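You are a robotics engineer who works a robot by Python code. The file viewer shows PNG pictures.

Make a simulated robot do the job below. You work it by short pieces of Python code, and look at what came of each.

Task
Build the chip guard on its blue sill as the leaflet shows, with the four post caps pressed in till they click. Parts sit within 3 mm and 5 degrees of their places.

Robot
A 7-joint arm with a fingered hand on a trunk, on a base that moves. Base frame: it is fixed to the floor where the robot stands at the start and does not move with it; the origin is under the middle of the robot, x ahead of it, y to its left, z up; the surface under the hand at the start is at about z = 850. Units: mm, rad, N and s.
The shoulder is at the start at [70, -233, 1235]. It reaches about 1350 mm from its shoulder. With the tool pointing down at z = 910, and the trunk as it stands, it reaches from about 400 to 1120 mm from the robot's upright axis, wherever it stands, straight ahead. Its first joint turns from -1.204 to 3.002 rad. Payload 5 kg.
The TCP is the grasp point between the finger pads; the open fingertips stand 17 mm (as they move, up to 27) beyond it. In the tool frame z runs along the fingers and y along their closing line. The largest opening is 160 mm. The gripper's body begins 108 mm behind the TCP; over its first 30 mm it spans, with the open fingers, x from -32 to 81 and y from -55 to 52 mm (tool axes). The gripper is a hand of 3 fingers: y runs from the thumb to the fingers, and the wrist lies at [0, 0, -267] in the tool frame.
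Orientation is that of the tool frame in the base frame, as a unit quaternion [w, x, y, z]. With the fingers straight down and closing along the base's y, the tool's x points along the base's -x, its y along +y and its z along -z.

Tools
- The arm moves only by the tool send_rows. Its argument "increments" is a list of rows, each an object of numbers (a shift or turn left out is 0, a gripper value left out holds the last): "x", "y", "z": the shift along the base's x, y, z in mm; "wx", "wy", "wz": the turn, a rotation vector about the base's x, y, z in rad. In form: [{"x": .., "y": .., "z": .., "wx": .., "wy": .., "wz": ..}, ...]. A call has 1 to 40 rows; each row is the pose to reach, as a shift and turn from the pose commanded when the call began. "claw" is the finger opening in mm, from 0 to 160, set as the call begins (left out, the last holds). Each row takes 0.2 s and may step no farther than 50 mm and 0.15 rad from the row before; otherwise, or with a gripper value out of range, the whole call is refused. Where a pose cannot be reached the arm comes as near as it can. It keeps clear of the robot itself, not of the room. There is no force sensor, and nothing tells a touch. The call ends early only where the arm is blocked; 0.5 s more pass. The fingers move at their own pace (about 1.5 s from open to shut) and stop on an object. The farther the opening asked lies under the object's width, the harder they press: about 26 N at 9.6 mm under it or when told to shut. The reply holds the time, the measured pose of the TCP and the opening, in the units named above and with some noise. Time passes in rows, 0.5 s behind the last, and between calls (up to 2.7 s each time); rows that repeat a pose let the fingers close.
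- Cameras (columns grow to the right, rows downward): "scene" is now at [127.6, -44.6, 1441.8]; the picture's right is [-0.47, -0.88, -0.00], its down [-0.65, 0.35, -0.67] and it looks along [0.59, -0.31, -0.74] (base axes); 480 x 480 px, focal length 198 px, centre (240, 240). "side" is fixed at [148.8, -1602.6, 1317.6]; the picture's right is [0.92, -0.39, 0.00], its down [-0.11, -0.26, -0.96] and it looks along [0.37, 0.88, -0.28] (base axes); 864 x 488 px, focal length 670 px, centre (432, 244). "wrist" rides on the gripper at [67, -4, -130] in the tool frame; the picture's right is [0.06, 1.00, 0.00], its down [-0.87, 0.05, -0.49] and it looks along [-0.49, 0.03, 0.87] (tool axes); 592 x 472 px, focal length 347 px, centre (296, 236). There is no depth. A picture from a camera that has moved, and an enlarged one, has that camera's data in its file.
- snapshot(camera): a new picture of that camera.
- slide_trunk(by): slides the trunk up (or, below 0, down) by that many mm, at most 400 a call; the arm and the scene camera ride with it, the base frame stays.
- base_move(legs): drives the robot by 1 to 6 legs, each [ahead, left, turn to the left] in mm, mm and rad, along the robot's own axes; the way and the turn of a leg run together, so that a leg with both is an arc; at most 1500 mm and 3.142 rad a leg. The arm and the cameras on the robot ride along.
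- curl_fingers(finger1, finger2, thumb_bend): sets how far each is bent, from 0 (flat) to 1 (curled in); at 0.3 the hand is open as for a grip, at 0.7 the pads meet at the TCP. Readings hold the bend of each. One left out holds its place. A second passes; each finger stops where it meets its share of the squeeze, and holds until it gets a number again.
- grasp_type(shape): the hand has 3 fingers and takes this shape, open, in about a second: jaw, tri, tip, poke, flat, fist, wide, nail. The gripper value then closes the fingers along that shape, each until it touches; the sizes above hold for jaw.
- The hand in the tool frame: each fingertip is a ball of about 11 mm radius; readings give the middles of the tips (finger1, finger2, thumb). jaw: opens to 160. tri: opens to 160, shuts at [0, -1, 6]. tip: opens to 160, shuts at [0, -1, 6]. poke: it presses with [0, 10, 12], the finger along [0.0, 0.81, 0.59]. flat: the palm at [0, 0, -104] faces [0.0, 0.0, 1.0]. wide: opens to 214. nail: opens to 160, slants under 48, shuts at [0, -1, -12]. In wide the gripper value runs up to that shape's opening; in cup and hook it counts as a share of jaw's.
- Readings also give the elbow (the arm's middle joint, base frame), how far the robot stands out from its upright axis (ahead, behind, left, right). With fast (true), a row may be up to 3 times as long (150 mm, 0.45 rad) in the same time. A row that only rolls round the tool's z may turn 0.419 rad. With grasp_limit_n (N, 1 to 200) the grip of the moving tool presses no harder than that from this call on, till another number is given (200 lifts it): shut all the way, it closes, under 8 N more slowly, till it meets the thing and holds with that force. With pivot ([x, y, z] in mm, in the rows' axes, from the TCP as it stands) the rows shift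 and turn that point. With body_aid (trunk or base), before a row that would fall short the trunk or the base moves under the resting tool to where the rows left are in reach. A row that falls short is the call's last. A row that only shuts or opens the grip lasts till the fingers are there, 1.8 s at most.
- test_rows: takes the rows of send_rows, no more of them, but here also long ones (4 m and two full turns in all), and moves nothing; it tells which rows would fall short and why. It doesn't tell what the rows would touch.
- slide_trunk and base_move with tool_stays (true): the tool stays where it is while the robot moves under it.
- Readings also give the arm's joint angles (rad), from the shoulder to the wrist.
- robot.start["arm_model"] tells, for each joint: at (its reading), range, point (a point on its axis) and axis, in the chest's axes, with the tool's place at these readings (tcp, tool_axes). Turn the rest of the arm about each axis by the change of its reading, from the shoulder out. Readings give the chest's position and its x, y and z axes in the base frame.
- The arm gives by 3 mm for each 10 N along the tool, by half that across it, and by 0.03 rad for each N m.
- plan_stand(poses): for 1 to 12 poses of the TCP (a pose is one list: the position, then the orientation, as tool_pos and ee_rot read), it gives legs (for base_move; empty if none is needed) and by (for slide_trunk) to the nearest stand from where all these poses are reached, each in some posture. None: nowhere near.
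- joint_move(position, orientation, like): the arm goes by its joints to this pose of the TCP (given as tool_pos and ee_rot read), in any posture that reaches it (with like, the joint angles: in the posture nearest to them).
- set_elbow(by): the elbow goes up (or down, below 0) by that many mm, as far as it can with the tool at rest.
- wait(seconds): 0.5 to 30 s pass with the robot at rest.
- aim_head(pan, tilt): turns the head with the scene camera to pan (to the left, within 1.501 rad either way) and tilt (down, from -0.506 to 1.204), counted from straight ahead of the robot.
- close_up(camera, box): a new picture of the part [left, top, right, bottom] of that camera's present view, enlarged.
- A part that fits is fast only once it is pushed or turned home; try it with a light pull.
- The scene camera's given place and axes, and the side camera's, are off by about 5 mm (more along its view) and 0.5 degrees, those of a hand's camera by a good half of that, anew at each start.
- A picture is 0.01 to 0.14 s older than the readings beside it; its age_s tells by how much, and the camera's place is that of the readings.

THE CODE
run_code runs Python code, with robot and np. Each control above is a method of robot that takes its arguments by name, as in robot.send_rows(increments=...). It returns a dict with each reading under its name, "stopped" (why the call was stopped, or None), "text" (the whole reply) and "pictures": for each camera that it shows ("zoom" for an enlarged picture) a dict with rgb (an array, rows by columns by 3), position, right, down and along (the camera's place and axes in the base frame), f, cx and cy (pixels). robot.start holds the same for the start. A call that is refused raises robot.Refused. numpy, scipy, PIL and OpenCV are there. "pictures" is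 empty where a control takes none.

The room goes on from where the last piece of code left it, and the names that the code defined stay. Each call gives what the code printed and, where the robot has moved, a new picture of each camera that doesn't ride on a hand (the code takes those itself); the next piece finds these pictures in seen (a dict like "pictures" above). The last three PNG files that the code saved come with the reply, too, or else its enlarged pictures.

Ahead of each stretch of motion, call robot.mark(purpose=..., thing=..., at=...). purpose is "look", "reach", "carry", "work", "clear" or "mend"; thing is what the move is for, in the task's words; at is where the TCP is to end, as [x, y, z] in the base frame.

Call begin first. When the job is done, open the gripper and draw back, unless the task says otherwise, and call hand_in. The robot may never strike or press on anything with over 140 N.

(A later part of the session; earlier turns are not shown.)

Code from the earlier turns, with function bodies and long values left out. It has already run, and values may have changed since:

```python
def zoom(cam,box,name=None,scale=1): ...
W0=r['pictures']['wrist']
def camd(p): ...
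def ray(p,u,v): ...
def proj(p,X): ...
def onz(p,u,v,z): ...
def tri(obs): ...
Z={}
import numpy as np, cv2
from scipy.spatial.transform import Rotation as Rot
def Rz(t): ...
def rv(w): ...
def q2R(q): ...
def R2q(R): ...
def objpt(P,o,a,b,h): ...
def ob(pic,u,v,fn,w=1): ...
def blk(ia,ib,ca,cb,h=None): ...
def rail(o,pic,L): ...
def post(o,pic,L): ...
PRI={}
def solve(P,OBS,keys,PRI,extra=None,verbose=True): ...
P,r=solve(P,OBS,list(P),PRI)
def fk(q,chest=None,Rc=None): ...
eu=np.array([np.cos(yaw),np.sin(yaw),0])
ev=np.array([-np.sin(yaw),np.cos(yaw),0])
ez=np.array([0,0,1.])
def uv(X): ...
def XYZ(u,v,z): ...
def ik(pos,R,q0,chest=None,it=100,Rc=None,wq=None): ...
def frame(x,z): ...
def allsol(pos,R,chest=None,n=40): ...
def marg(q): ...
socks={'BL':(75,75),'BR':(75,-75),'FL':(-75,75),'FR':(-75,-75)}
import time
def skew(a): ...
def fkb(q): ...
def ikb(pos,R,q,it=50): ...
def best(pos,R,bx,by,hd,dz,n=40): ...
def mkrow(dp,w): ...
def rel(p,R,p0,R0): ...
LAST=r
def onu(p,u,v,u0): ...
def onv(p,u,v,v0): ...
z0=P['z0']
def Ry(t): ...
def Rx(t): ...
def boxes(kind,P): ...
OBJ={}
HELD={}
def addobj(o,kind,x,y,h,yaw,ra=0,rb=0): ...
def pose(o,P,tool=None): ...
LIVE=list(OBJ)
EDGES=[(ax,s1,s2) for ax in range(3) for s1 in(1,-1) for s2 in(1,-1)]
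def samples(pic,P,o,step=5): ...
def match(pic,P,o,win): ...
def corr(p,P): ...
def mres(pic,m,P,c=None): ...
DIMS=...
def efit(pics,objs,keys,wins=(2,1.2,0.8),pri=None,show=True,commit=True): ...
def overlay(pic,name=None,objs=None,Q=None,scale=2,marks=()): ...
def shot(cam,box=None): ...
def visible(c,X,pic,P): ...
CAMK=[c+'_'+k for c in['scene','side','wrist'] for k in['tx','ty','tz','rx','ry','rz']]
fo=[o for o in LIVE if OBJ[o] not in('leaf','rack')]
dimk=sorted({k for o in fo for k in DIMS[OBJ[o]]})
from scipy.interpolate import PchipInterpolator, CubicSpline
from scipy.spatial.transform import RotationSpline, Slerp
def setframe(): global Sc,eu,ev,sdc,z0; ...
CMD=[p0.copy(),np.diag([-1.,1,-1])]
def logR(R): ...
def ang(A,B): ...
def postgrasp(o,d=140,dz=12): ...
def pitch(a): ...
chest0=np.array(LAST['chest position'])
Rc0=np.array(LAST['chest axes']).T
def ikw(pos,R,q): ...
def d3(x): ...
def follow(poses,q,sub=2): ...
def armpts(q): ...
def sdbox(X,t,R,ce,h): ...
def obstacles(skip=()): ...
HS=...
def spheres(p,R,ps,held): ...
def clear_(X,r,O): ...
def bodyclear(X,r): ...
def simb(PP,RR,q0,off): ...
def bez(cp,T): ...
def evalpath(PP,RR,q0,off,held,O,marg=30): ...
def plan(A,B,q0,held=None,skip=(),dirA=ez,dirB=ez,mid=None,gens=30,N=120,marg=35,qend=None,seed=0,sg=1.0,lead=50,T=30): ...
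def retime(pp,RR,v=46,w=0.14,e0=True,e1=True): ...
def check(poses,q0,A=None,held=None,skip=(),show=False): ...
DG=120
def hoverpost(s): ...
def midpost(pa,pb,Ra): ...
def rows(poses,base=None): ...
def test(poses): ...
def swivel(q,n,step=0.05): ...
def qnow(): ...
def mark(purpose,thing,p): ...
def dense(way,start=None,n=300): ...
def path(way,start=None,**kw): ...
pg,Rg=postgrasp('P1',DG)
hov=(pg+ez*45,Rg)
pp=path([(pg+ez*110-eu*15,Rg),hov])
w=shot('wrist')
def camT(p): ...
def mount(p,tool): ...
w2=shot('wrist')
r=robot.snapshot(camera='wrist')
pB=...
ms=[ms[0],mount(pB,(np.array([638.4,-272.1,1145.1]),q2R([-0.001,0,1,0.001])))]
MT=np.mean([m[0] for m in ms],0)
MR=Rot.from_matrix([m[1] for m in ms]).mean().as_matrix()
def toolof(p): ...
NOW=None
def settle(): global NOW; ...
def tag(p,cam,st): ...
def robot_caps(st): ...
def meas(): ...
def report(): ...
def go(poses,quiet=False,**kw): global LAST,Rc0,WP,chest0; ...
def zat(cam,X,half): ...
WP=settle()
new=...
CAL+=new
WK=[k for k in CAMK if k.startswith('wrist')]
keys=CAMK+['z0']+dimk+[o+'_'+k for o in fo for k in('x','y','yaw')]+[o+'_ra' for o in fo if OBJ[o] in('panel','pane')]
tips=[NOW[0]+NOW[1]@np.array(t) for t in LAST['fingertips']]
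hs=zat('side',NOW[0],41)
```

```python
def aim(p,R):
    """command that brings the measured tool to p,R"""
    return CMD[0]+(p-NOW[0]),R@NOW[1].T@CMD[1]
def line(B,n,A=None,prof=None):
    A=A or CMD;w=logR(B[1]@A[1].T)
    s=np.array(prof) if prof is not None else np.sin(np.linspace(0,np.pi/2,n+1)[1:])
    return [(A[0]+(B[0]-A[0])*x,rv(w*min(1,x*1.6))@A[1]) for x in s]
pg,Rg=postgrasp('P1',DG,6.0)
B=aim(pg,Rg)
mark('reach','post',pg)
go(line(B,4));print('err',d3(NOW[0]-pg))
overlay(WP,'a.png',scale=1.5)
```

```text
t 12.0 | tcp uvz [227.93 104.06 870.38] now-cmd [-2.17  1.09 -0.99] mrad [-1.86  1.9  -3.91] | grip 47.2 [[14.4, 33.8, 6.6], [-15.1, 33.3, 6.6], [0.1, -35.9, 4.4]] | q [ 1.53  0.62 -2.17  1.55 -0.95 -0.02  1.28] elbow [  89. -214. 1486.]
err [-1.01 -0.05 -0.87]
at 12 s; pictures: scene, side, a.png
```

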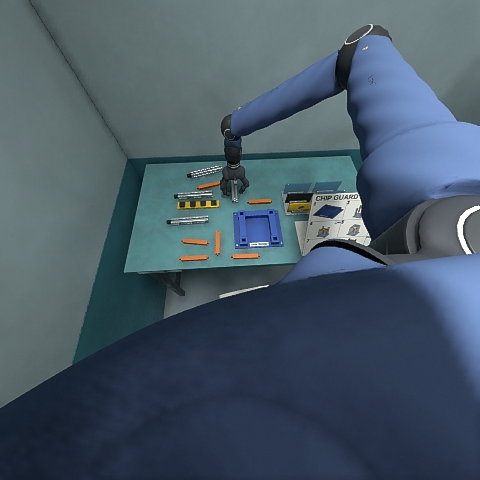

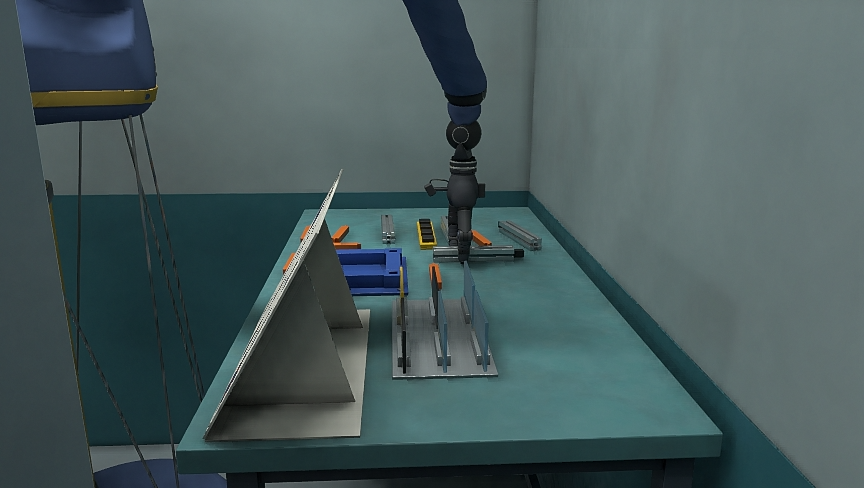

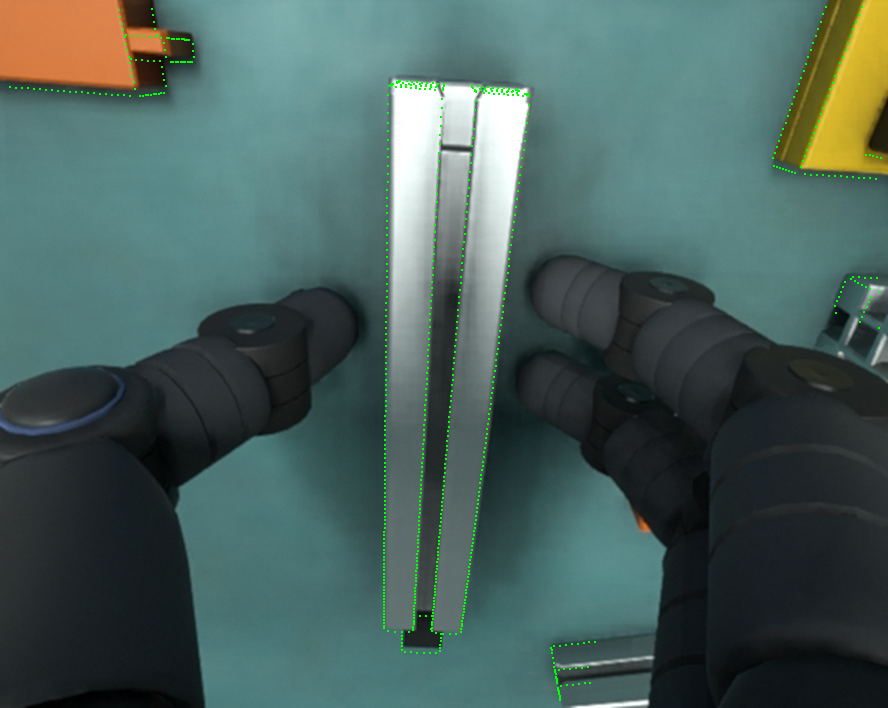

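```python
print('reply',uv(LAST['tool_pos']),'snap',uv(NOW[0]),WP['age_s'])
WP=settle();print('later',uv(NOW[0]),WP['age_s'],d3(logR(NOW[1]@CMD[1].T))*1e3)
Pb=dict(P);Q,M=efit([WP],['P1','R1','Y'],WK,wins=(3,2,1),commit=False)
W1=[WP,shot('wrist',[0,0,296,236]),shot('wrist',[296,0,592,236]),shot('wrist',[148,20,444,256]),shot('wrist',[200,220,496,456])]
mark('reach','post',pg)
go([tuple(CMD)],claw=0)
overlay(WP,'a.png',scale=1.5)
overlay(zat('side',NOW[0],41),'b.png',scale=1.2)
```

```text
reply [228.93 104.91 872.3 ] snap [227.93 104.06 870.38] 0.032
later [227.93 104.06 870.38] 0.032 [-1.86  1.9  -3.91]
n 522 med 0.26 mm | wrist_tx=0.15(0.36), wrist_ty=-0.24(0.36), wrist_tz=1.41(0.25), wrist_rx=-0.84(2.78), wrist_ry=-0.65(2.15), wrist_rz=-4.70(0.99)
t 13.6 | tcp uvz [228.06 103.97 869.97] now-cmd [-2.04  1.   -1.41] mrad [-0.81  0.71 -3.96] | grip 26.0 [[14.6, 23.1, 5.9], [-14.4, 22.9, 6.0], [-0.1, -23.3, 3.8]] | q [ 1.53  0.62 -2.17  1.55 -0.95 -0.02  1.28] elbow [  88. -216. 1487.]
at 14 s; pictures: scene, side, a.png, b.png
```

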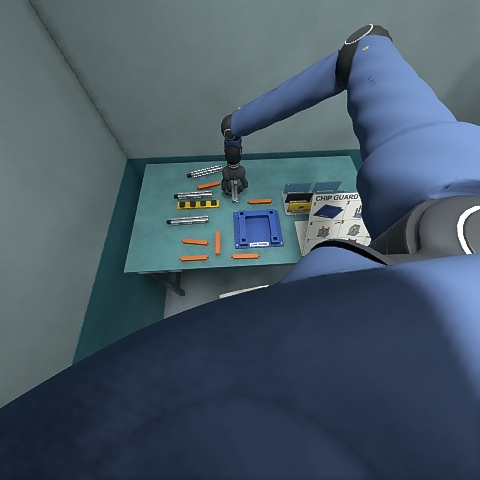

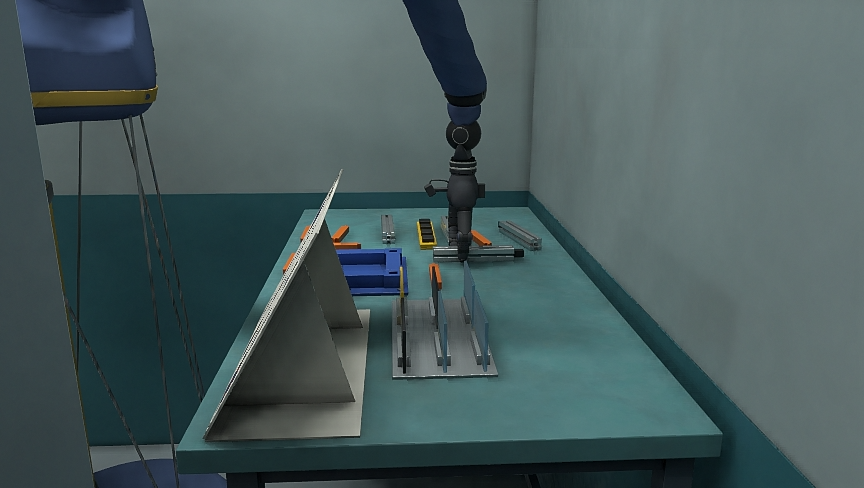

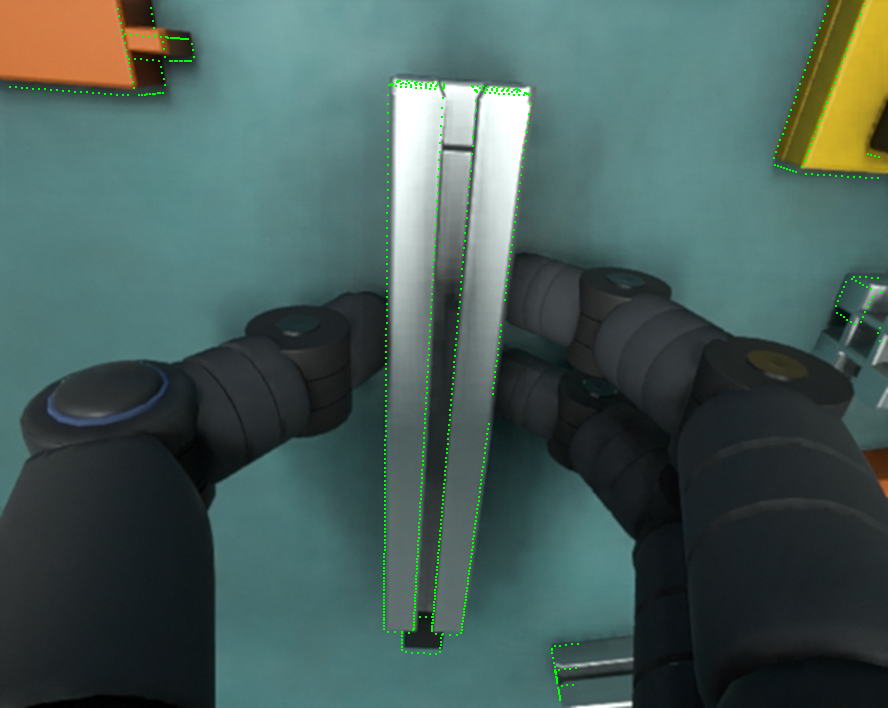

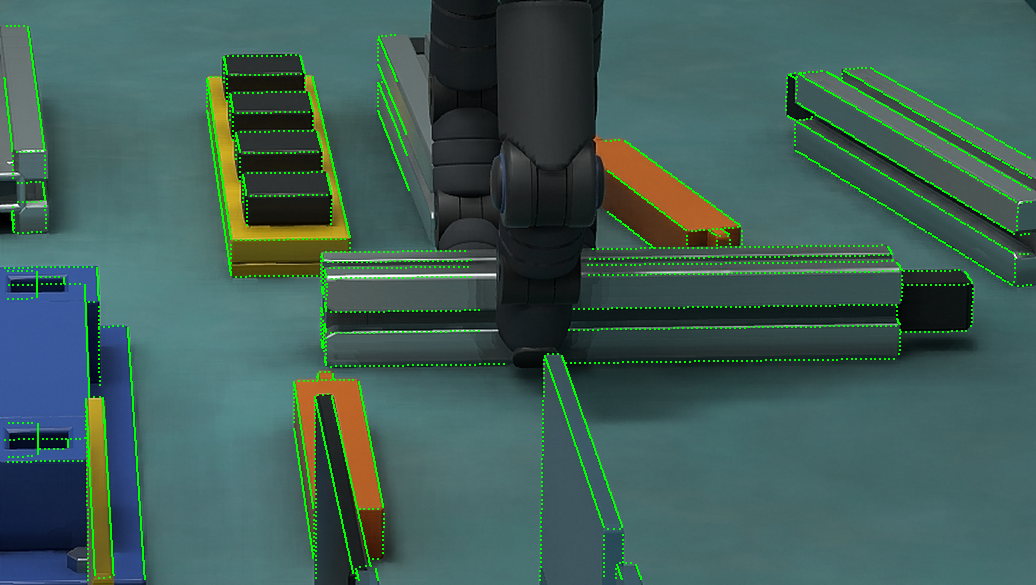

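```python
STN=[0];ST='T0'
def stkeys(st=None): return [(st or ST)+'_'+k for k in('x','y','z','rx','ry','rz')]
def newstand():
    global ST
    STN[0]+=1;ST='T%d'%STN[0]
    for k in stkeys(): P[k]=0.;PRI[k]=(0,2.5 if k[-2]=='r' else 1.0)
def delta(pic,P):
    st=pic.get('st')
    if st is None: return np.zeros(3),np.eye(3)
    K=skew(np.array([P[st+'_rx'],P[st+'_ry'],P[st+'_rz']])*1e-3)
    return np.array([P[st+'_x'],P[st+'_y'],P[st+'_z']]),np.eye(3)+K+K@K/2
def ptool(pic,P):
    d,R=delta(pic,P);return pic['tool'][0]+d,R@pic['tool'][1]
def corr(p,P):
    c=p['cam']
    if '_R' not in p: p['_R']=camT(p)[1]
    R=p['_R'];pos=p['position'];t=np.array([P[c+'_t'+k] for k in 'xyz']); w=np.array([P[c+'_r'+k] for k in 'xyz'])*1e-3
    if c=='wrist' and 'st' in p:
        d,Rd=delta(p,P);pos=p['tool'][0]+d+Rd@(pos-p['tool'][0]);R=Rd@R
    K=skew(w);R2=R@(np.eye(3)+K+K@K/2)
    return dict(position=pos+R@t,right=R2[:,0],down=R2[:,1],along=R2[:,2],f=p['f'],cx=p['cx'],cy=p['cy'])
def pose(o,P,tool=None):
    R=Rz(np.radians(P[o+'_yaw']))@Ry(np.radians(P[o+'_rb']))@Rx(np.radians(P[o+'_ra']))
    if o in HELD:
        t0,R0=HELD[o];tp,tR=ptool(tool,P) if isinstance(tool,dict) else tool
        return tp+tR@(t0+R0@np.array([P[o+'_x'],P[o+'_y'],P[o+'_h']])),tR@R0@R
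    h=P[o+'_h']
    if OBJ[o]=='post' and P[o+'_rb']<-80: h=h+15
    return np.array([P[o+'_x'],P[o+'_y'],P['z0']+h]),R
import inspect
def _vis0(c,X,pic,P):
    D=c-X;n=np.linalg.norm(D,axis=1);D=D/n[:,None];vis=np.ones(len(X),bool)
    for o in pic['objs']:
        t,R=pose(o,P,pic);Xl=(X-t)@R;Dl=D@R;inv=1/np.where(np.abs(Dl)<1e-9,1e-9,Dl)
        for ce,h,m in boxes(OBJ[o],P):
            if m==2: continue
            h=np.array(h)-0.03;a=(np.array(ce)-h-Xl)*inv;b=(np.array(ce)+h-Xl)*inv
            tn=np.minimum(a,b).max(1);tf=np.maximum(a,b).min(1)
            vis&=~((tf>np.maximum(tn,0))&(tn<n))
    for a,b,r,body in pic['caps']:
        if body and pic['cam']=='wrist': continue
        for s in np.linspace(0,1,max(2,int(np.linalg.norm(b-a)/r*2.5)+1)):
            w=a+s*(b-a)-X;tt=np.clip((w*D).sum(1),0,n)
            vis&=np.linalg.norm(w-tt[:,None]*D,axis=1)>r
    return vis
def samples(pic,P,o,step=5):
    c=corr(pic,P);t,R=pose(o,P,pic);H,W=pic['rgb'].shape[:2];BI=[];CO=[];AX=[]
    B=boxes(OBJ[o],P)
    for bi,(ce,h,m) in enumerate(B):
        if m==0: continue
        for ax,s1,s2 in EDGES:
            co=np.zeros(3);co[(ax+1)%3]=s1;co[(ax+2)%3]=s2
            if m==2 and co[2]!=1: continue
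            e=np.array([co,co]);e[:,ax]=[-1,1];X=(ce+e*h)@R.T+t
            zz=(X-c['position'])@c['along']
            if zz.max()<20: continue
            k=int(min(300,2*h[ax]*c['f']/max(60,zz.mean())/step))
            if k<1: continue
            lim=1-min(0.4,1.6/h[ax]);e=np.tile(co,(k,1));e[:,ax]=np.linspace(-lim,lim,k) if k>1 else 0
            BI+=[bi]*k;CO.append(e);AX+=[ax]*k
    if not BI: return None
    BI=np.array(BI);CO=np.concatenate(CO);AX=np.array(AX)
    ce=np.array([b[0] for b in B],float);h=np.array([b[1] for b in B],float)
    X=(ce[BI]+CO*h[BI])@R.T+t;zz=(X-c['position'])@c['along'];px=proj(c,X)
    ok=(zz>20)&(px[:,0]>4)&(px[:,0]<W-4)&(px[:,1]>4)&(px[:,1]<H-4)
    if not ok.any(): return None
    BI,CO,AX,X,px,zz=[a[ok] for a in(BI,CO,AX,X,px,zz)]
    ok=visible(c['position'],X,pic,P)
    if not ok.any(): return None
    BI,CO,AX,X,px,zz=[a[ok] for a in(BI,CO,AX,X,px,zz)]
    tg=proj(c,X+0.1*R.T[AX])-px;ln=np.linalg.norm(tg,axis=1);tg/=ln[:,None]+1e-12
    return dict(o=o,BI=BI,CO=CO,px=px,tg=tg,n=np.c_[-tg[:,1],tg[:,0]],mmpp=zz/c['f'],fore=ln/0.1*zz/c['f'])
def mres(pic,m,P,c=None):
    c=c or corr(pic,P);t,R=pose(m['o'],P,pic);B=boxes(OBJ[m['o']],P)
    ce=np.array([b[0] for b in B],float);h=np.array([b[1] for b in B],float)
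    return ((proj(c,(ce[m['BI']]+m['CO']*h[m['BI']])@R.T+t)-m['q'])*m['n']).sum(1)
def efit(pics,objs,keys,wins=(2,1.2,0.8),pri=None,show=True,commit=True):
    Q=dict(P);pri={**PRI,**(pri or{})};Q0=dict(P)
    for win in wins:
        M=[(pic,m) for pic in pics for o in objs if o in pic['objs'] for m in[match(pic,Q,o,win)] if m is not None]
        for it in range(3):
            H=np.zeros((len(keys),len(keys)));gv=np.zeros(len(keys));allr=[]
            for pic,m in M:
                c=corr(pic,Q);r0=mres(pic,m,Q,c);o=m['o'];st=pic.get('st','none')+'_'
                ks=[i for i,k in enumerate(keys) if k.startswith(o+'_') or k.startswith(pic['cam']+'_') or k=='z0' or k in DIMS[OBJ[o]] or(k.startswith(st) and(pic['cam']=='wrist' or o in HELD))]
                allr.append(r0*m['mmpp'])
                if not ks: continue
                J=[]
                for i in ks:
                    k=keys[i];old=Q[k];Q[k]=old+0.01;J.append((mres(pic,m,Q,None if k.startswith((pic['cam'],st)) else c)-r0)/0.01);Q[k]=old
                J=np.array(J).T;w=m['w']**2/(1+(r0*m['w']/(1.0*max(1,win)))**2)/(1+len(r0)/25)
                H[np.ix_(ks,ks)]+=J.T@(J*w[:,None]);gv[ks]+=J.T@(w*r0)
            for i,k in enumerate(keys):
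                mu,s=pri.get(k,(Q0[k],10));H[i,i]+=1/s**2;gv[i]+=(Q[k]-mu)/s**2
            dx=-np.linalg.solve(H,gv)
            for k,d in zip(keys,dx): Q[k]+=float(d)
    sd=np.sqrt(np.diag(np.linalg.inv(H)));allr=np.concatenate(allr)
    if show: print('n',len(allr),'med %.2f mm'%np.median(np.abs(allr)),'|',', '.join(f'{k}={Q[k]:.2f}({s:.2f})' for k,s in zip(keys,sd)))
    if commit: P.update(Q)
    return Q,M
def tag(p,cam,st):
    p['cam']=cam;p['objs']=list(LIVE);p['tool']=NOW;p['st']=ST;st=dict(st,tool_pos=NOW[0],ee_rot=R2q(NOW[1]));p['caps']=robot_caps(st);return p
def settle():
    global NOW
    p=robot.snapshot(camera='wrist')['pictures']['wrist'];NOW=toolof(p);newstand();return tag(p,'wrist',LAST)
def okeys(o): return [o+'_'+k for k in('x','y','h','yaw','ra','rb')]
def true(): return ptool(dict(tool=NOW,st=ST),P)
def hold(o):
    t,R=pose(o,P);tp,tR=true();h=o+'h';HELD[h]=(tR.T@(t-tp),tR.T@R);addobj(h,OBJ[o],0,0,0,0);LIVE[LIVE.index(o)]=h
    for k in okeys(h): PRI[k]=(0,2.0)
    return h
def inhand(h):
    t,R=pose(h,P,(np.zeros(3),np.eye(3)));return t,R
# give the earlier wrist stands their own small reading errors and refit
for grp in([Z[k] for k in Z if k[0]=='w'],new,W1):
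    newstand()
    for p in grp: p['st']=ST
CAL+=W1;STS=['T1','T2','T3']
keys=CAMK+['z0']+dimk+[o+'_'+k for o in fo for k in('x','y','yaw')]+[o+'_ra' for o in fo if OBJ[o] in('panel','pane')]+sum([stkeys(s) for s in STS],[])
Q,M=efit(CAL,fo,keys,wins=(1.5,1,0.8),show=False);setframe()
print({k:round(P[k],2) for k in CAMK+['z0','S_x','S_y','S_yaw','P1_x','P1_y','P1_yaw','sa','sb','pw','pL']+sum([stkeys(s) for s in STS],[])})
WP=settle()
for a,b in zip(stkeys(),stkeys('T3')): P[a]=P[b]
h=hold('P1');WP['objs']=list(LIVE)
pics=[WP,shot('wrist',[148,20,444,256]),shot('wrist',[200,220,496,456]),zat('side',NOW[0]+eu*40,41)]
efit(pics,[h,'R1','Y','P3'],okeys(h)+stkeys());print(inhand(h))
overlay(pics[2],'a.png',scale=1.5)
```

```text
{'scene_tx': 1.32, 'scene_ty': 3.84, 'scene_tz': -10.79, 'scene_rx': -2.68, 'scene_ry': 2.41, 'scene_rz': -0.08, 'side_tx': 1.32, 'side_ty': 2.23, 'side_tz': 1.76, 'side_rx': 0.1, 'side_ry': 0.77, 'side_rz': -3.67, 'wrist_tx': 0.67, 'wrist_ty': -1.25, 'wrist_tz': 1.27, 'wrist_rx': -1.71, 'wrist_ry': -2.79, 'wrist_rz': -3.53, 'z0': 850.85, 'S_x': 529.77, 'S_y': -303.49, 'S_yaw': -19.57, 'P1_x': 893.2, 'P1_y': -322.6, 'P1_yaw': -19.69, 'sa': 149.87, 'sb': 150.0, 'pw': 29.08, 'pL': 182.75, 'T1_x': 0.02, 'T1_y': -0.33, 'T1_z': -0.89, 'T1_rx': -2.2, 'T1_ry': 0.1, 'T1_rz': 0.86, 'T2_x': -0.56, 'T2_y': 0.25, 'T2_z': -0.01, 'T2_rx': 2.43, 'T2_ry': -1.4, 'T2_rz': 1.45, 'T3_x': 0.54, 'T3_y': 0.25, 'T3_z': 0.67, 'T3_rx': -2.85, 'T3_ry': 0.13, 'T3_rz': -1.49}
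n 2808 med 0.21 mm | P1h_x=0.21(0.34), P1h_y=0.26(0.16), P1h_h=0.20(0.10), P1h_yaw=0.06(0.55), P1h_ra=-0.06(0.06), P1h_rb=-0.12(0.13), T4_x=1.03(0.10), T4_y=0.07(0.16), T4_z=0.71(0.19), T4_rx=0.27(2.18), T4_ry=0.16(1.88), T4_rz=1.86(0.83)
(array([-120.26,    0.79,    4.66]), array([[ 0.,  0.,  1.],
       [-0.,  1., -0.],
       [-1., -0.,  0.]]))
at 14 s; pictures: a.png
```

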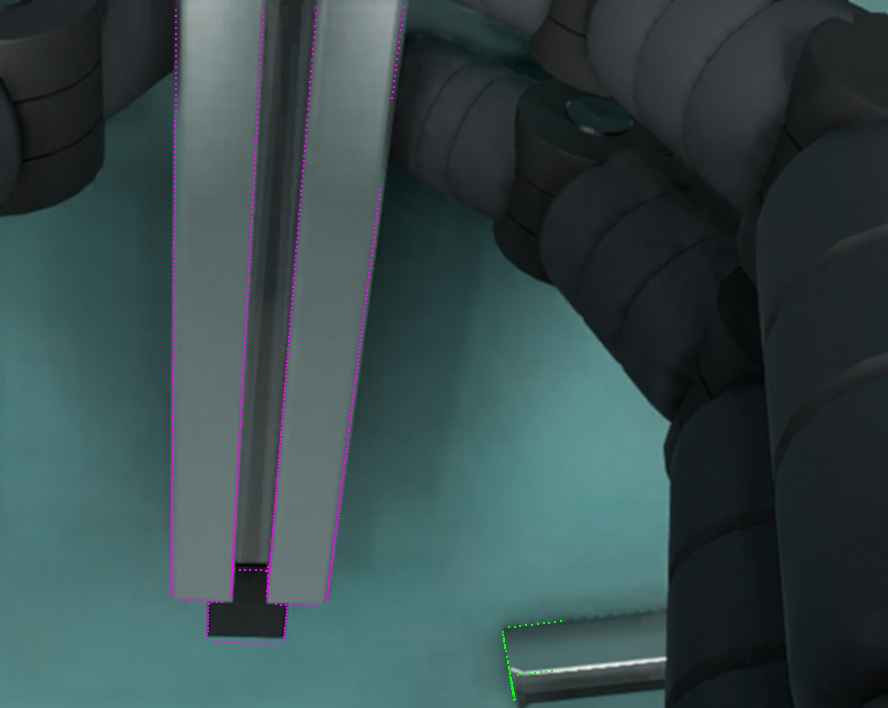

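```python
def toolfor(h,t,R):
    ti,Ri=inhand(h);Rt=R@Ri.T;return t-Rt@ti,Rt
def sockpose(s,up=0):
    a,b=socks[s];return XYZ(a,b,z0+P['hs']+up),Rz(np.radians(P['S_yaw']+180))
def heldsph(h):
    t,R=inhand(h);k=OBJ[h]
    L={'post':[(0,0,z,19) for z in(170,135,100,65,35,12)]+[(0,0,-15,10)],
       'rail':[(x,0,7,11) for x in(-58,-35,-12,12,35,58)],
       'panel':[(x,0,z,8) for x in(-61,-30,0,30,61) for z in(7,35,63)],'pane':[(x,0,z,8) for x in(-61,-30,0,30,61) for z in(7,40,73)],
       'cap':[(0,0,3,18)]}[k]
    L=np.array(L,float);return np.c_[L[:,:3]@R.T+t,L[:,3]]
def plan(A,B,q0,held=None,skip=(),dirA=ez,dirB=ez,mid=None,gens=25,N=100,marg=35,seed=0,sg=1.0,lead=50,T=24,jm=0.1,x0=None):
    """returns a dense path; A is taken as the pose that q0 reaches"""
    O=obstacles(skip);rg=np.random.default_rng(seed)
    qs=Rot.from_matrix([A[1]]+([m[1] for m in mid] if mid else [Slerp([0,1],Rot.from_matrix([A[1],B[1]]))(s).as_matrix() for s in(1/3,2/3)])+[B[1]]).as_quat()
    for i in range(1,4):
        if qs[i]@qs[i-1]<0: qs[i]*=-1
    pm=[m[0] for m in mid] if mid else [A[0]+(B[0]-A[0])*s+ez*40 for s in(1/3,2/3)]
    off=np.zeros(3);q0,_=ikw(A[0],A[1],q0)
    def build(x,T):
        n=len(x);cp=np.zeros((n,6,3));cq=np.zeros((n,6,4))
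        cp[:,0]=A[0];cp[:,5]=B[0];cp[:,1]=A[0]+dirA*(lead*np.exp(0.4*x[:,12:13])+20);cp[:,4]=B[0]+dirB*(lead*np.exp(0.4*x[:,13:14])+10)
        cp[:,2]=pm[0]+70*x[:,0:3];cp[:,3]=pm[1]+70*x[:,3:6]
        cq[:,0]=cq[:,1]=qs[0];cq[:,4]=cq[:,5]=qs[3]
        for j in(0,1):
            dq=(Rot.from_rotvec(0.3*sg*x[:,6+3*j:9+3*j])*Rot.from_quat(qs[1+j])).as_quat();dq*=np.sign(dq@qs[1+j])[:,None];cq[:,2+j]=dq
        return bez(cp,T),Rot.from_quat(bez(cq,T).reshape(-1,4)).as_matrix().reshape(n,T,3,3)
    def cost(x):
        PP,RR=build(x,T);Qs,E,D,Bc,m,ps=evalpath(PP,RR,q0,off,held,O)
        dp=np.linalg.norm(np.diff(PP,axis=1),axis=2)/45;dr=np.arccos(np.clip((np.einsum('ntij,ntij->nt',RR[:,1:],RR[:,:-1])-1)/2,-1,1))/0.135
        da=np.linalg.norm(PP-PP[:,:1],axis=2)[...,None];db=np.linalg.norm(PP-PP[:,-1:],axis=2)[...,None]
        need=np.minimum(marg,np.minimum(D[:,:1]+0.35*da,D[:,-1:]+0.35*db));nl=len(HS)+(0 if held is None else len(held));need[:,:,nl:]=marg+25
        c=(0.6*dp+0.6*dr).sum(1)+np.linalg.norm(np.diff(Qs,axis=1),axis=2).sum(1)*1.0
        c+=(np.maximum(need-D,0)**2).sum((1,2))*0.02+(np.maximum(10-Bc,0)**2).sum((1,2))*0.004+(np.maximum(jm-m,0)**2).sum((1,2))*100+np.minimum(E,50).sum(1)*0.1
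        return c
    mu=np.zeros(14);C=np.eye(14);bx=mu.copy();bc=cost(mu[None])[0]
    for g in range(gens):
        x=rg.multivariate_normal(mu,C,N);c=cost(x);i=np.argsort(c)[:N//6]
        if c[i[0]]<bc: bc=c[i[0]];bx=x[i[0]].copy()
        d=x[i]-mu;C=0.6*C+0.4*d.T@d/len(i)+1e-4*np.eye(14);mu=x[i].mean(0)
    PP,RR=build(bx[None],400);return PP[0],RR[0]
def seg(A,B,n=40):
    w=logR(B[1]@A[1].T);s=np.linspace(0,1,n);return A[0]+s[:,None]*(B[0]-A[0]),np.array([rv(w*x)@A[1] for x in s])
def join(*ds): return np.concatenate([d[0] for d in ds]),np.concatenate([d[1] for d in ds])
HP=heldsph(h);H=toolfor(h,*sockpose('BR',24+13))
A=(CMD[0]+ez*15,CMD[1])
mid=[(A[0]+ev*60+ez*170,frame(-eu*.6+ev*.5+ez*.6,ev*0.75-ez*0.65)),(H[0]+ev*150+eu*80+ez*90,frame(ez+0.5*ev,ev*.7+0.6*eu-0.4*ez))]
dn=plan(A,H,qnow(),HP,mid=mid,gens=35)
pl=retime(*join(seg(CMD,A),dn));check(pl,qnow(),held=HP,show=True);print(test(pl))
```

```text
rows 26 ikerr 7.9 jmargin [1.02 1.03 0.4  0.2  0.   1.42 0.98] arm clr 64 hand 8 body 150 held [12. 22. 27. 32. 35. 39. 43. 48. 55. 63. 64. 68. 72. 72. 64. 58. 54. 49. 45. 40. 34. 29. 23. 19. 15. 12.] qend [-0.13  0.87 -1.    2.19  1.47 -0.29  1.81]
0 tcp [230. 103. 887.] z [ 0.  0. -1.] x [-1.  0. -0.] w [ 226.  106. 1253.] el [  93. -218. 1495.] clr 232.0 8.0
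3 tcp [212.  95. 912.] z [ 0.01  0.24 -0.97] x [-0.96  0.27  0.06] w [ 205.   10. 1266.] el [  56. -324. 1484.] clr 232.0 26.0
6 tcp [188.  88. 936.] z [ 0.11  0.46 -0.88] x [-0.82  0.54  0.18] w [ 152.  -79. 1257.] el [  -2. -418. 1464.] clr 172.0 36.0
9 tcp [158.  78. 973.] z [ 0.28  0.59 -0.76] x [-0.6   0.72  0.34] w [  72. -141. 1247.] el [ -65. -488. 1453.] clr 109.0 50.0
12 tcp [ 123.   55. 1019.] z [ 0.49  0.61 -0.63] x [-0.33  0.79  0.51] w [ -27. -184. 1235.] el [-125. -538. 1451.] clr 67.0 54.0
15 tcp [  99.   23. 1046.] z [ 0.7   0.55 -0.45] x [-0.11  0.71  0.7 ] w [-131. -206. 1182.] el [-153. -553. 1427.] clr 84.0 57.0
18 tcp [  85.   -9. 1056.] z [ 0.87  0.42 -0.26] x [0.01 0.5  0.86] w [-219. -181. 1112.] el [-142. -524. 1353.] clr 126.0 68.0
21 tcp [  76.  -44. 1055.] z [ 0.98  0.2  -0.09] x [0.04 0.22 0.97] w [-274. -125. 1056.] el [-242. -514. 1225.] clr 155.0 63.0
24 tcp [  70.  -72. 1044.] z [ 1.    0.02 -0.  ] x [0.   0.01 1.  ] w [-291.  -82. 1023.] el [-337. -487. 1146.] clr 148.0 59.0
every row is in reach
at 14 s; pictures: scene, side
```

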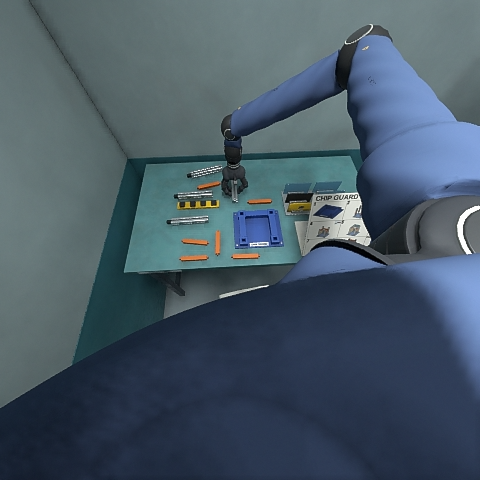

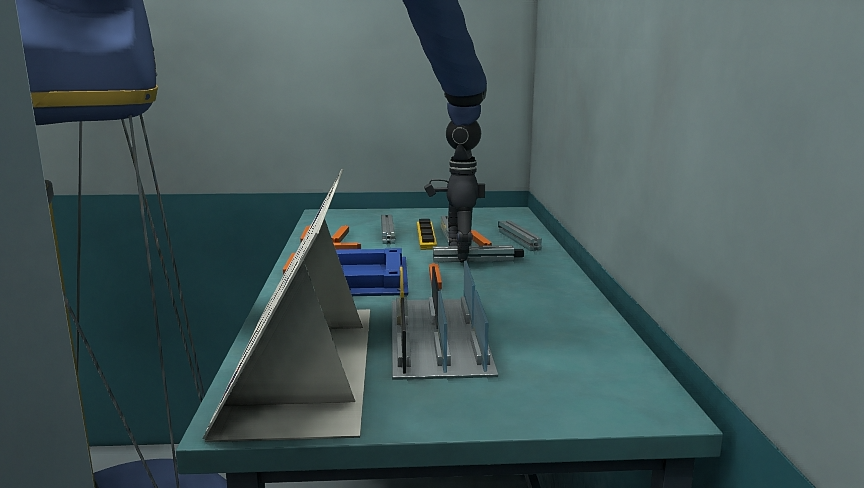

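```python
full=join(seg(CMD,A),dn);i=int(np.argmax(full[0][:,2]>912))
mark('carry','post',H[0])
go(retime(full[0][:i+1],full[1][:i+1]))
pics=[WP,shot('wrist',[148,20,444,256]),shot('wrist',[200,220,496,456]),zat('side',NOW[0]+eu*40,41)]
efit(pics,[h,'R1','Y','P3','P4','R6'],okeys(h)+stkeys(),wins=(4,2,1,0.8));print(inhand(h))
overlay(pics[3],'a.png',scale=1.2)
```

```text
t 15.2 | tcp uvz [209.92  95.57 913.21] now-cmd [-1.74  0.53  1.03] mrad [ 2.36  4.38 -1.83] | grip 25.9 [[15.4, 22.7, 6.3], [-14.4, 22.9, 6.0], [-0.1, -23.3, 3.8]] | q [ 1.5   0.84 -2.05  1.71 -0.82 -0.03  1.46] elbow [  53. -330. 1480.]
n 2957 med 0.22 mm | P1h_x=-1.04(0.48), P1h_y=-0.80(0.23), P1h_h=-0.82(0.11), P1h_yaw=2.12(0.83), P1h_ra=-0.43(0.06), P1h_rb=-0.21(0.20), T5_x=0.83(0.11), T5_y=0.42(0.16), T5_z=0.24(0.24), T5_rx=-0.96(1.78), T5_ry=1.26(1.51), T5_rz=0.83(0.59)
(array([-121.29,   -0.26,    5.92]), array([[ 0.  , -0.  ,  1.  ],
       [ 0.03,  1.  ,  0.  ],
       [-1.  ,  0.03,  0.  ]]))
at 15 s; pictures: scene, side, a.png
```

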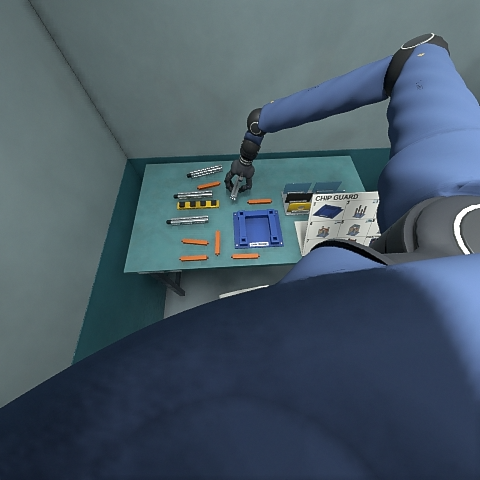

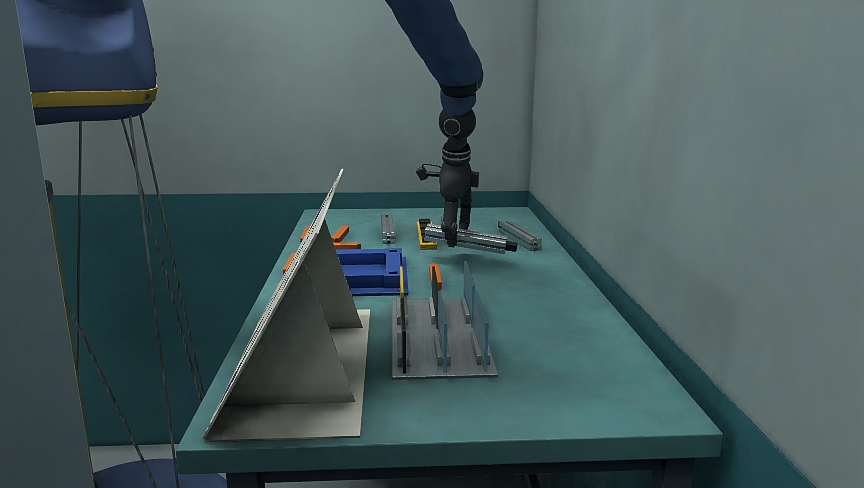

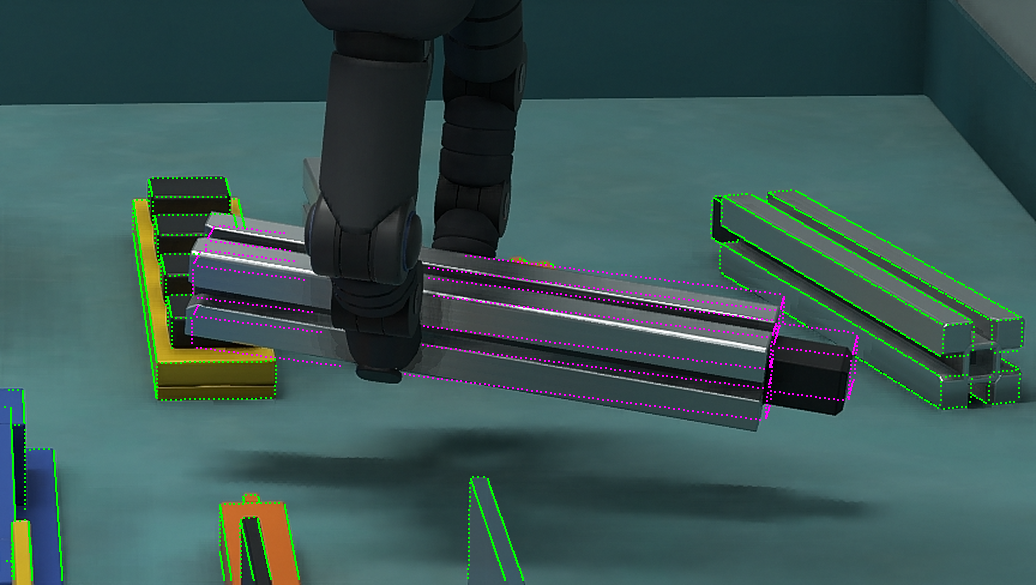

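```python
def score(pics,o,Q):
    s=0;n=0
    for pic in pics:
        sm=samples(pic,Q,o)
        if sm is None: continue
        m=match(pic,Q,o,1.0);n+=1
        if m is None: continue
        r=mres(pic,m,Q)*m['mmpp'];s+=(np.sqrt(np.minimum(m['g'],40))*np.exp(-0.5*(r/0.45)**2)).sum()/len(sm['px'])
    return s/max(n,1)
def rebase(h):
    HELD[h]=inhand(h)
    for k in okeys(h): P[k]=0.
def perturb(h,w=(0,0,0),d=(0,0,0),base=None):
    t,R=base;c=np.array([0,0,5.5]);Rw=rv(np.radians(w));HELD[h]=(c+Rw@(t-c)+np.array(d,float),Rw@R)
    for k in okeys(h): P[k]=0.
def hsearch(pics,h,starts,wins=(2.5,1.5,0.8),keys=None):
    base=inhand(h);res=[]
    for w,d in starts:
        perturb(h,w,d,base);Q,M=efit(pics,[h],keys or okeys(h),wins=wins,show=False);res.append((score(pics,h,P),inhand(h)))
    i=int(np.argmax([r[0] for r in res]));print('scores',np.array([r[0] for r in res]));perturb(h,base=res[i][1])
def showhand(h,nom=None):
    t,R=inhand(h);nom=NOMR[OBJ[h]] if nom is None else nom
    print(h,'in tool',t,'rot deg',np.degrees(logR(R@nom.T)))
NOMR={'post':np.array([[0,0,1],[0,1,0],[-1,0,0.]])}
t0=time.time()
hsearch(pics,h,[((0,a,0),(0,0,0)) for a in(-4,-2,0,2,4)]);showhand(h)
efit(pics,[h,'R1','Y','P3','P4','R6'],okeys(h)+stkeys(),wins=(1,0.8));showhand(h);print(time.time()-t0)
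overlay(pics[3],'a.png',scale=1.2)
```

```text
scores [2.74 2.76 2.75 3.43 3.21]
P1h in tool [-120.7     0.22   10.7 ] rot deg [0.91 2.71 0.04]
n 3351 med 0.20 mm | P1h_x=-0.32(0.37), P1h_y=0.09(0.18), P1h_h=-0.04(0.12), P1h_yaw=-0.35(0.60), P1h_ra=-0.03(0.05), P1h_rb=0.09(0.14), T5_x=0.79(0.11), T5_y=0.49(0.16), T5_z=0.34(0.22), T5_rx=-2.07(1.63), T5_ry=0.46(1.49), T5_rz=0.83(0.59)
P1h in tool [-120.73    0.31   11.02] rot deg [0.57 2.81 0.08]
5.914251804351807
at 15 s; pictures: a.png
```

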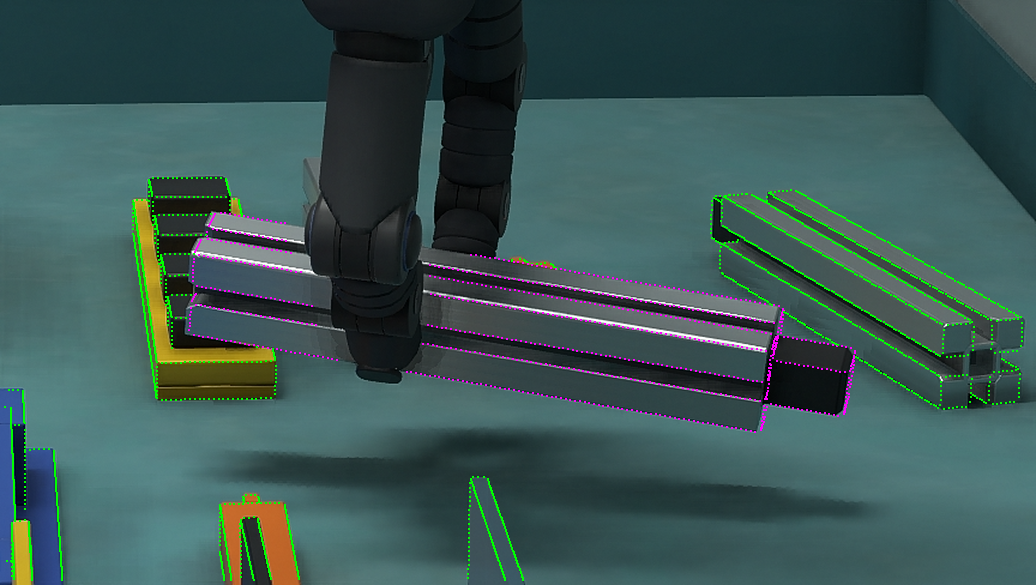

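```python
pl=retime(full[0][i:],full[1][i:],w=0.13)
mark('carry','post',H[0])
go(pl)
def postpics(h,s):
    t,R=pose(h,P,true());X=sockpose(s)[0]
    return [WP,shot('wrist',[148,20,444,256]),zat('wrist',X+ez*20,70),zat('side',X+ez*40,41),zat('side',X+ez*160,41),zat('scene',X+ez*20,40)]
pics=postpics(h,'BR')
efit(pics,['S'],stkeys(),wins=(3,2,1))
hsearch(pics,h,[((0,a,0),(0,0,0)) for a in(-4,-2.5,-1,0.5,2)]);showhand(h)
efit(pics,[h,'S'],okeys(h)+stkeys(),wins=(1,0.8));showhand(h)
def showobj(o):
    t,R=pose(o,P,true());print(o,'uvz',uv(t),'up-axis mrad',d3(R[:,2])[:2]*1e3,'yaw',round((np.degrees(np.arctan2(R[:,0]@ev,R[:,0]@eu))+45)%90-45,2))
showobj(h)
overlay(pics[2],'a.png',scale=1.5);overlay(pics[3],'b.png',scale=1.2);overlay(pics[0],'c.png',scale=1.3)
```

```text
t 21.0 | tcp uvz [  68.82  -74.14 1041.64] now-cmd [-1.34  0.54  0.61] mrad [-0.99 -1.68  5.89] | grip 25.7 [[15.4, 22.7, 6.3], [-15.0, 23.4, 6.2], [-0.1, -23.3, 3.8]] | q [-0.14  0.87 -0.98  2.19  1.45 -0.29  1.81] elbow [-349. -484. 1138.]
n 1146 med 0.14 mm | T6_x=-1.19(0.48), T6_y=0.20(0.40), T6_z=0.64(0.66), T6_rx=-1.30(2.21), T6_ry=1.72(2.32), T6_rz=-0.68(2.39)
scores [1.98 1.95 2.03 2.33 2.17]
P1h in tool [-120.61   -1.62   12.58] rot deg [1.85 2.59 0.62]
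n 2992 med 0.16 mm | P1h_x=0.55(0.26), P1h_y=-0.33(0.12), P1h_h=-0.01(0.13), P1h_yaw=1.02(0.36), P1h_ra=-0.11(0.05), P1h_rb=-0.37(0.16), T6_x=-0.73(0.36), T6_y=0.51(0.19), T6_z=0.65(0.27), T6_rx=-3.02(1.16), T6_ry=3.64(2.06), T6_rz=-0.43(2.35)
P1h in tool [-120.64   -1.93   12.02] rot deg [2.88 2.21 0.7 ]
P1h uvz [ 80.05 -72.02 921.65] up-axis mrad [-38.9  -12.35] yaw 3.32
at 21 s; pictures: scene, side, a.png, b.png, c.png
```

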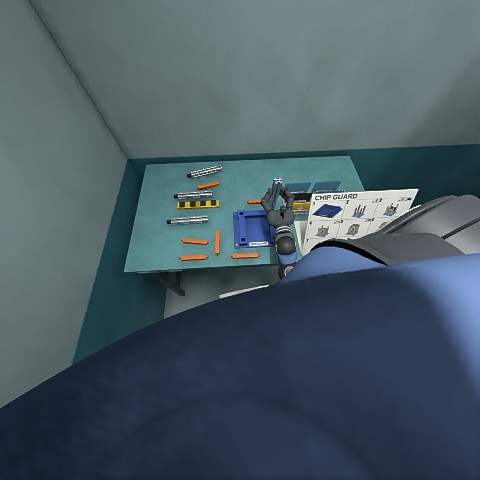

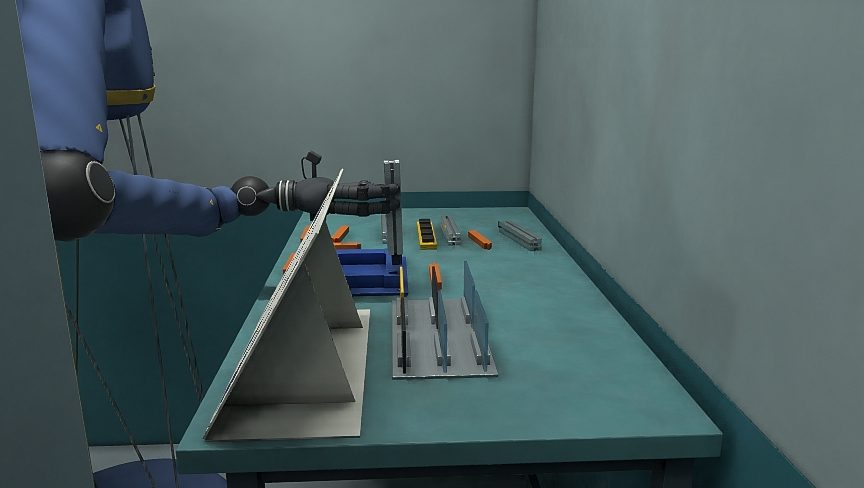

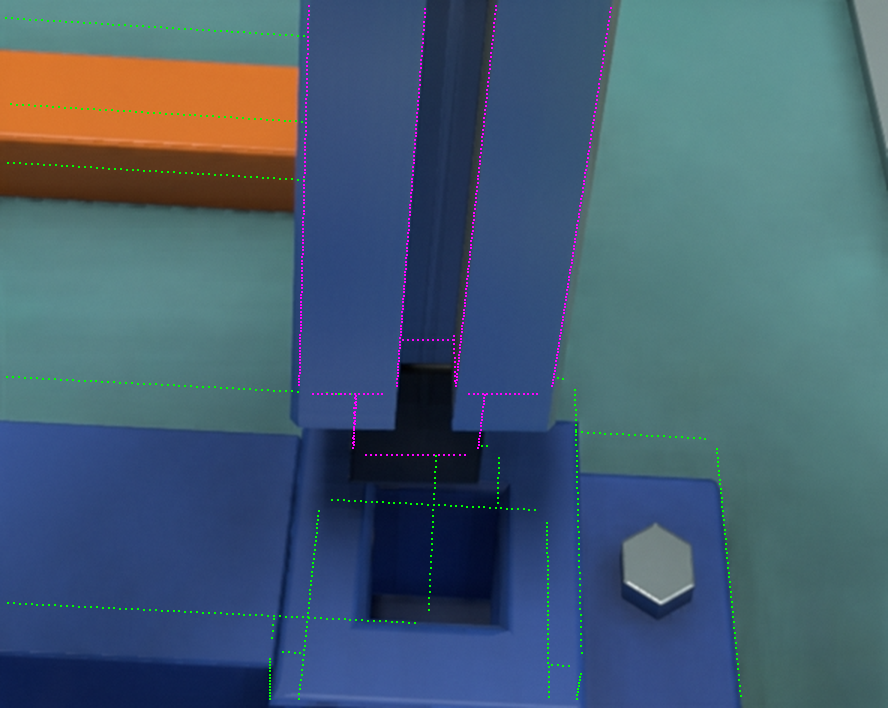

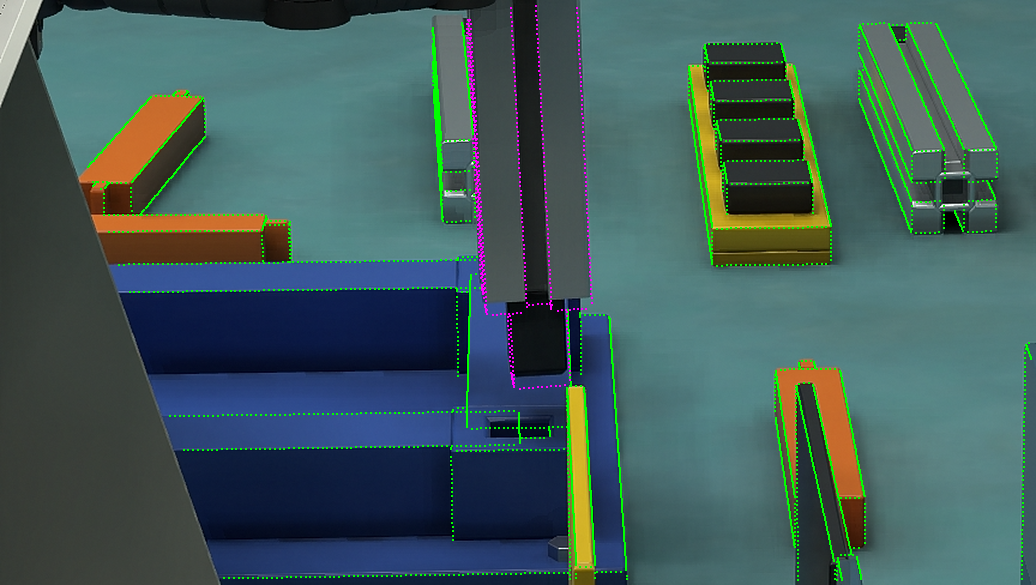

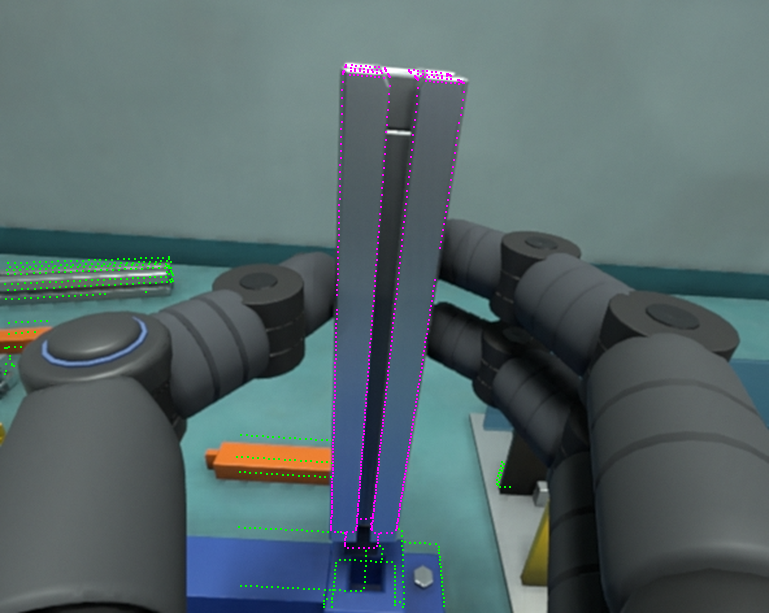

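```python
_boxes0=boxes
def boxes(kind,P):
    if kind=='sill':
        a,b,h=P['sa']/2,P['sb']/2,P['hs']/2;hb=P['hb'];h2=h-0.15
        B=[((0,0,P['plh']/2),(P['pla'],P['plb'],P['plh']/2),1)]
        for i in(1,-1):
            for j in(1,-1): B.append(((i*a,j*b,h),(hb,hb,h),1))
        B+=[((a,0,h2),(P['bw'],b-hb+1,h2),1),((0,b,h2),(a-hb+1,P['bw'],h2),1),((0,-b,h2),(a-hb+1,P['bw'],h2),1)]
        for i in(1,-1):
            for j in(1,-1): B.append(((i*a,j*b,h),(P['hole'],P['hole'],h+.01),2))
        return B
    return _boxes0(kind,P)
P['hole']=9.9
def newstand():
    global ST
    prev=ST;STN[0]+=1;ST='T%d'%STN[0]
    for k,k0 in zip(stkeys(),stkeys(prev)): P[k]=P.get(k0,0.);PRI[k]=(0,8 if k[-2]=='r' else 5.0)
for k in stkeys(): PRI[k]=(0,8 if k[-2]=='r' else 5.0)
def setT(v):
    for k,x in zip(stkeys(),v): P[k]=float(x)
def getT(): return np.array([P[k] for k in stkeys()])
def tsearch(pics,objs,starts,wins=(5,3,1.5,0.8)):
    res=[];T0=getT()
    for d in starts:
        setT(T0+np.r_[d,0,0,0]);efit(pics,objs,stkeys(),wins=wins,show=False);res.append((np.mean([score(pics,o,P) for o in objs]),getT()))
    i=int(np.argmax([r[0] for r in res]));print('T scores',np.array([r[0] for r in res]),res[i][1]);setT(res[i][1])
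wp_=[p for p in pics if p['cam']=='wrist']+[shot('wrist',[100,290,330,472]),shot('wrist',[260,290,490,472])]
setT([0]*6)
tsearch(wp_,['S','R1'],[ez*4+eu*a for a in(0,3,6)]+[ez*8])
pics+=wp_[-2:]
hsearch(pics,h,[((0,a,0),(0,0,0)) for a in(-3,-2,-1,0,1)]);showhand(h)
efit(pics,[h,'S','R1','P4','R6'],okeys(h)+stkeys(),wins=(2,1,0.8));showhand(h);showobj(h)
overlay(pics[2],'a.png',scale=1.5);overlay(pics[3],'b.png',scale=1.2);overlay(pics[4],'c.png',scale=1.2)
```

```text
T scores [3.75 3.75 3.75 3.75] [ 2.43 -1.    3.31 -1.32 -2.79  2.36]
scores [3.51 3.51 3.49 3.13 2.18]
P1h in tool [-120.24   -2.12    7.3 ] rot deg [2.56 1.28 0.82]
n 5813 med 0.19 mm | P1h_x=-0.03(0.12), P1h_y=0.01(0.09), P1h_h=0.04(0.09), P1h_yaw=-0.03(0.30), P1h_ra=-0.00(0.04), P1h_rb=0.11(0.08), T6_x=2.45(0.14), T6_y=-0.91(0.15), T6_z=3.38(0.19), T6_rx=-1.57(0.91), T6_ry=-2.46(0.85), T6_rz=1.82(1.19)
P1h in tool [-120.2    -2.12    7.33] rot deg [2.54 1.39 0.83]
P1h uvz [ 79.47 -71.72 924.87] up-axis mrad [-29.69 -17.43] yaw 3.1
at 21 s; pictures: a.png, b.png, c.png
```

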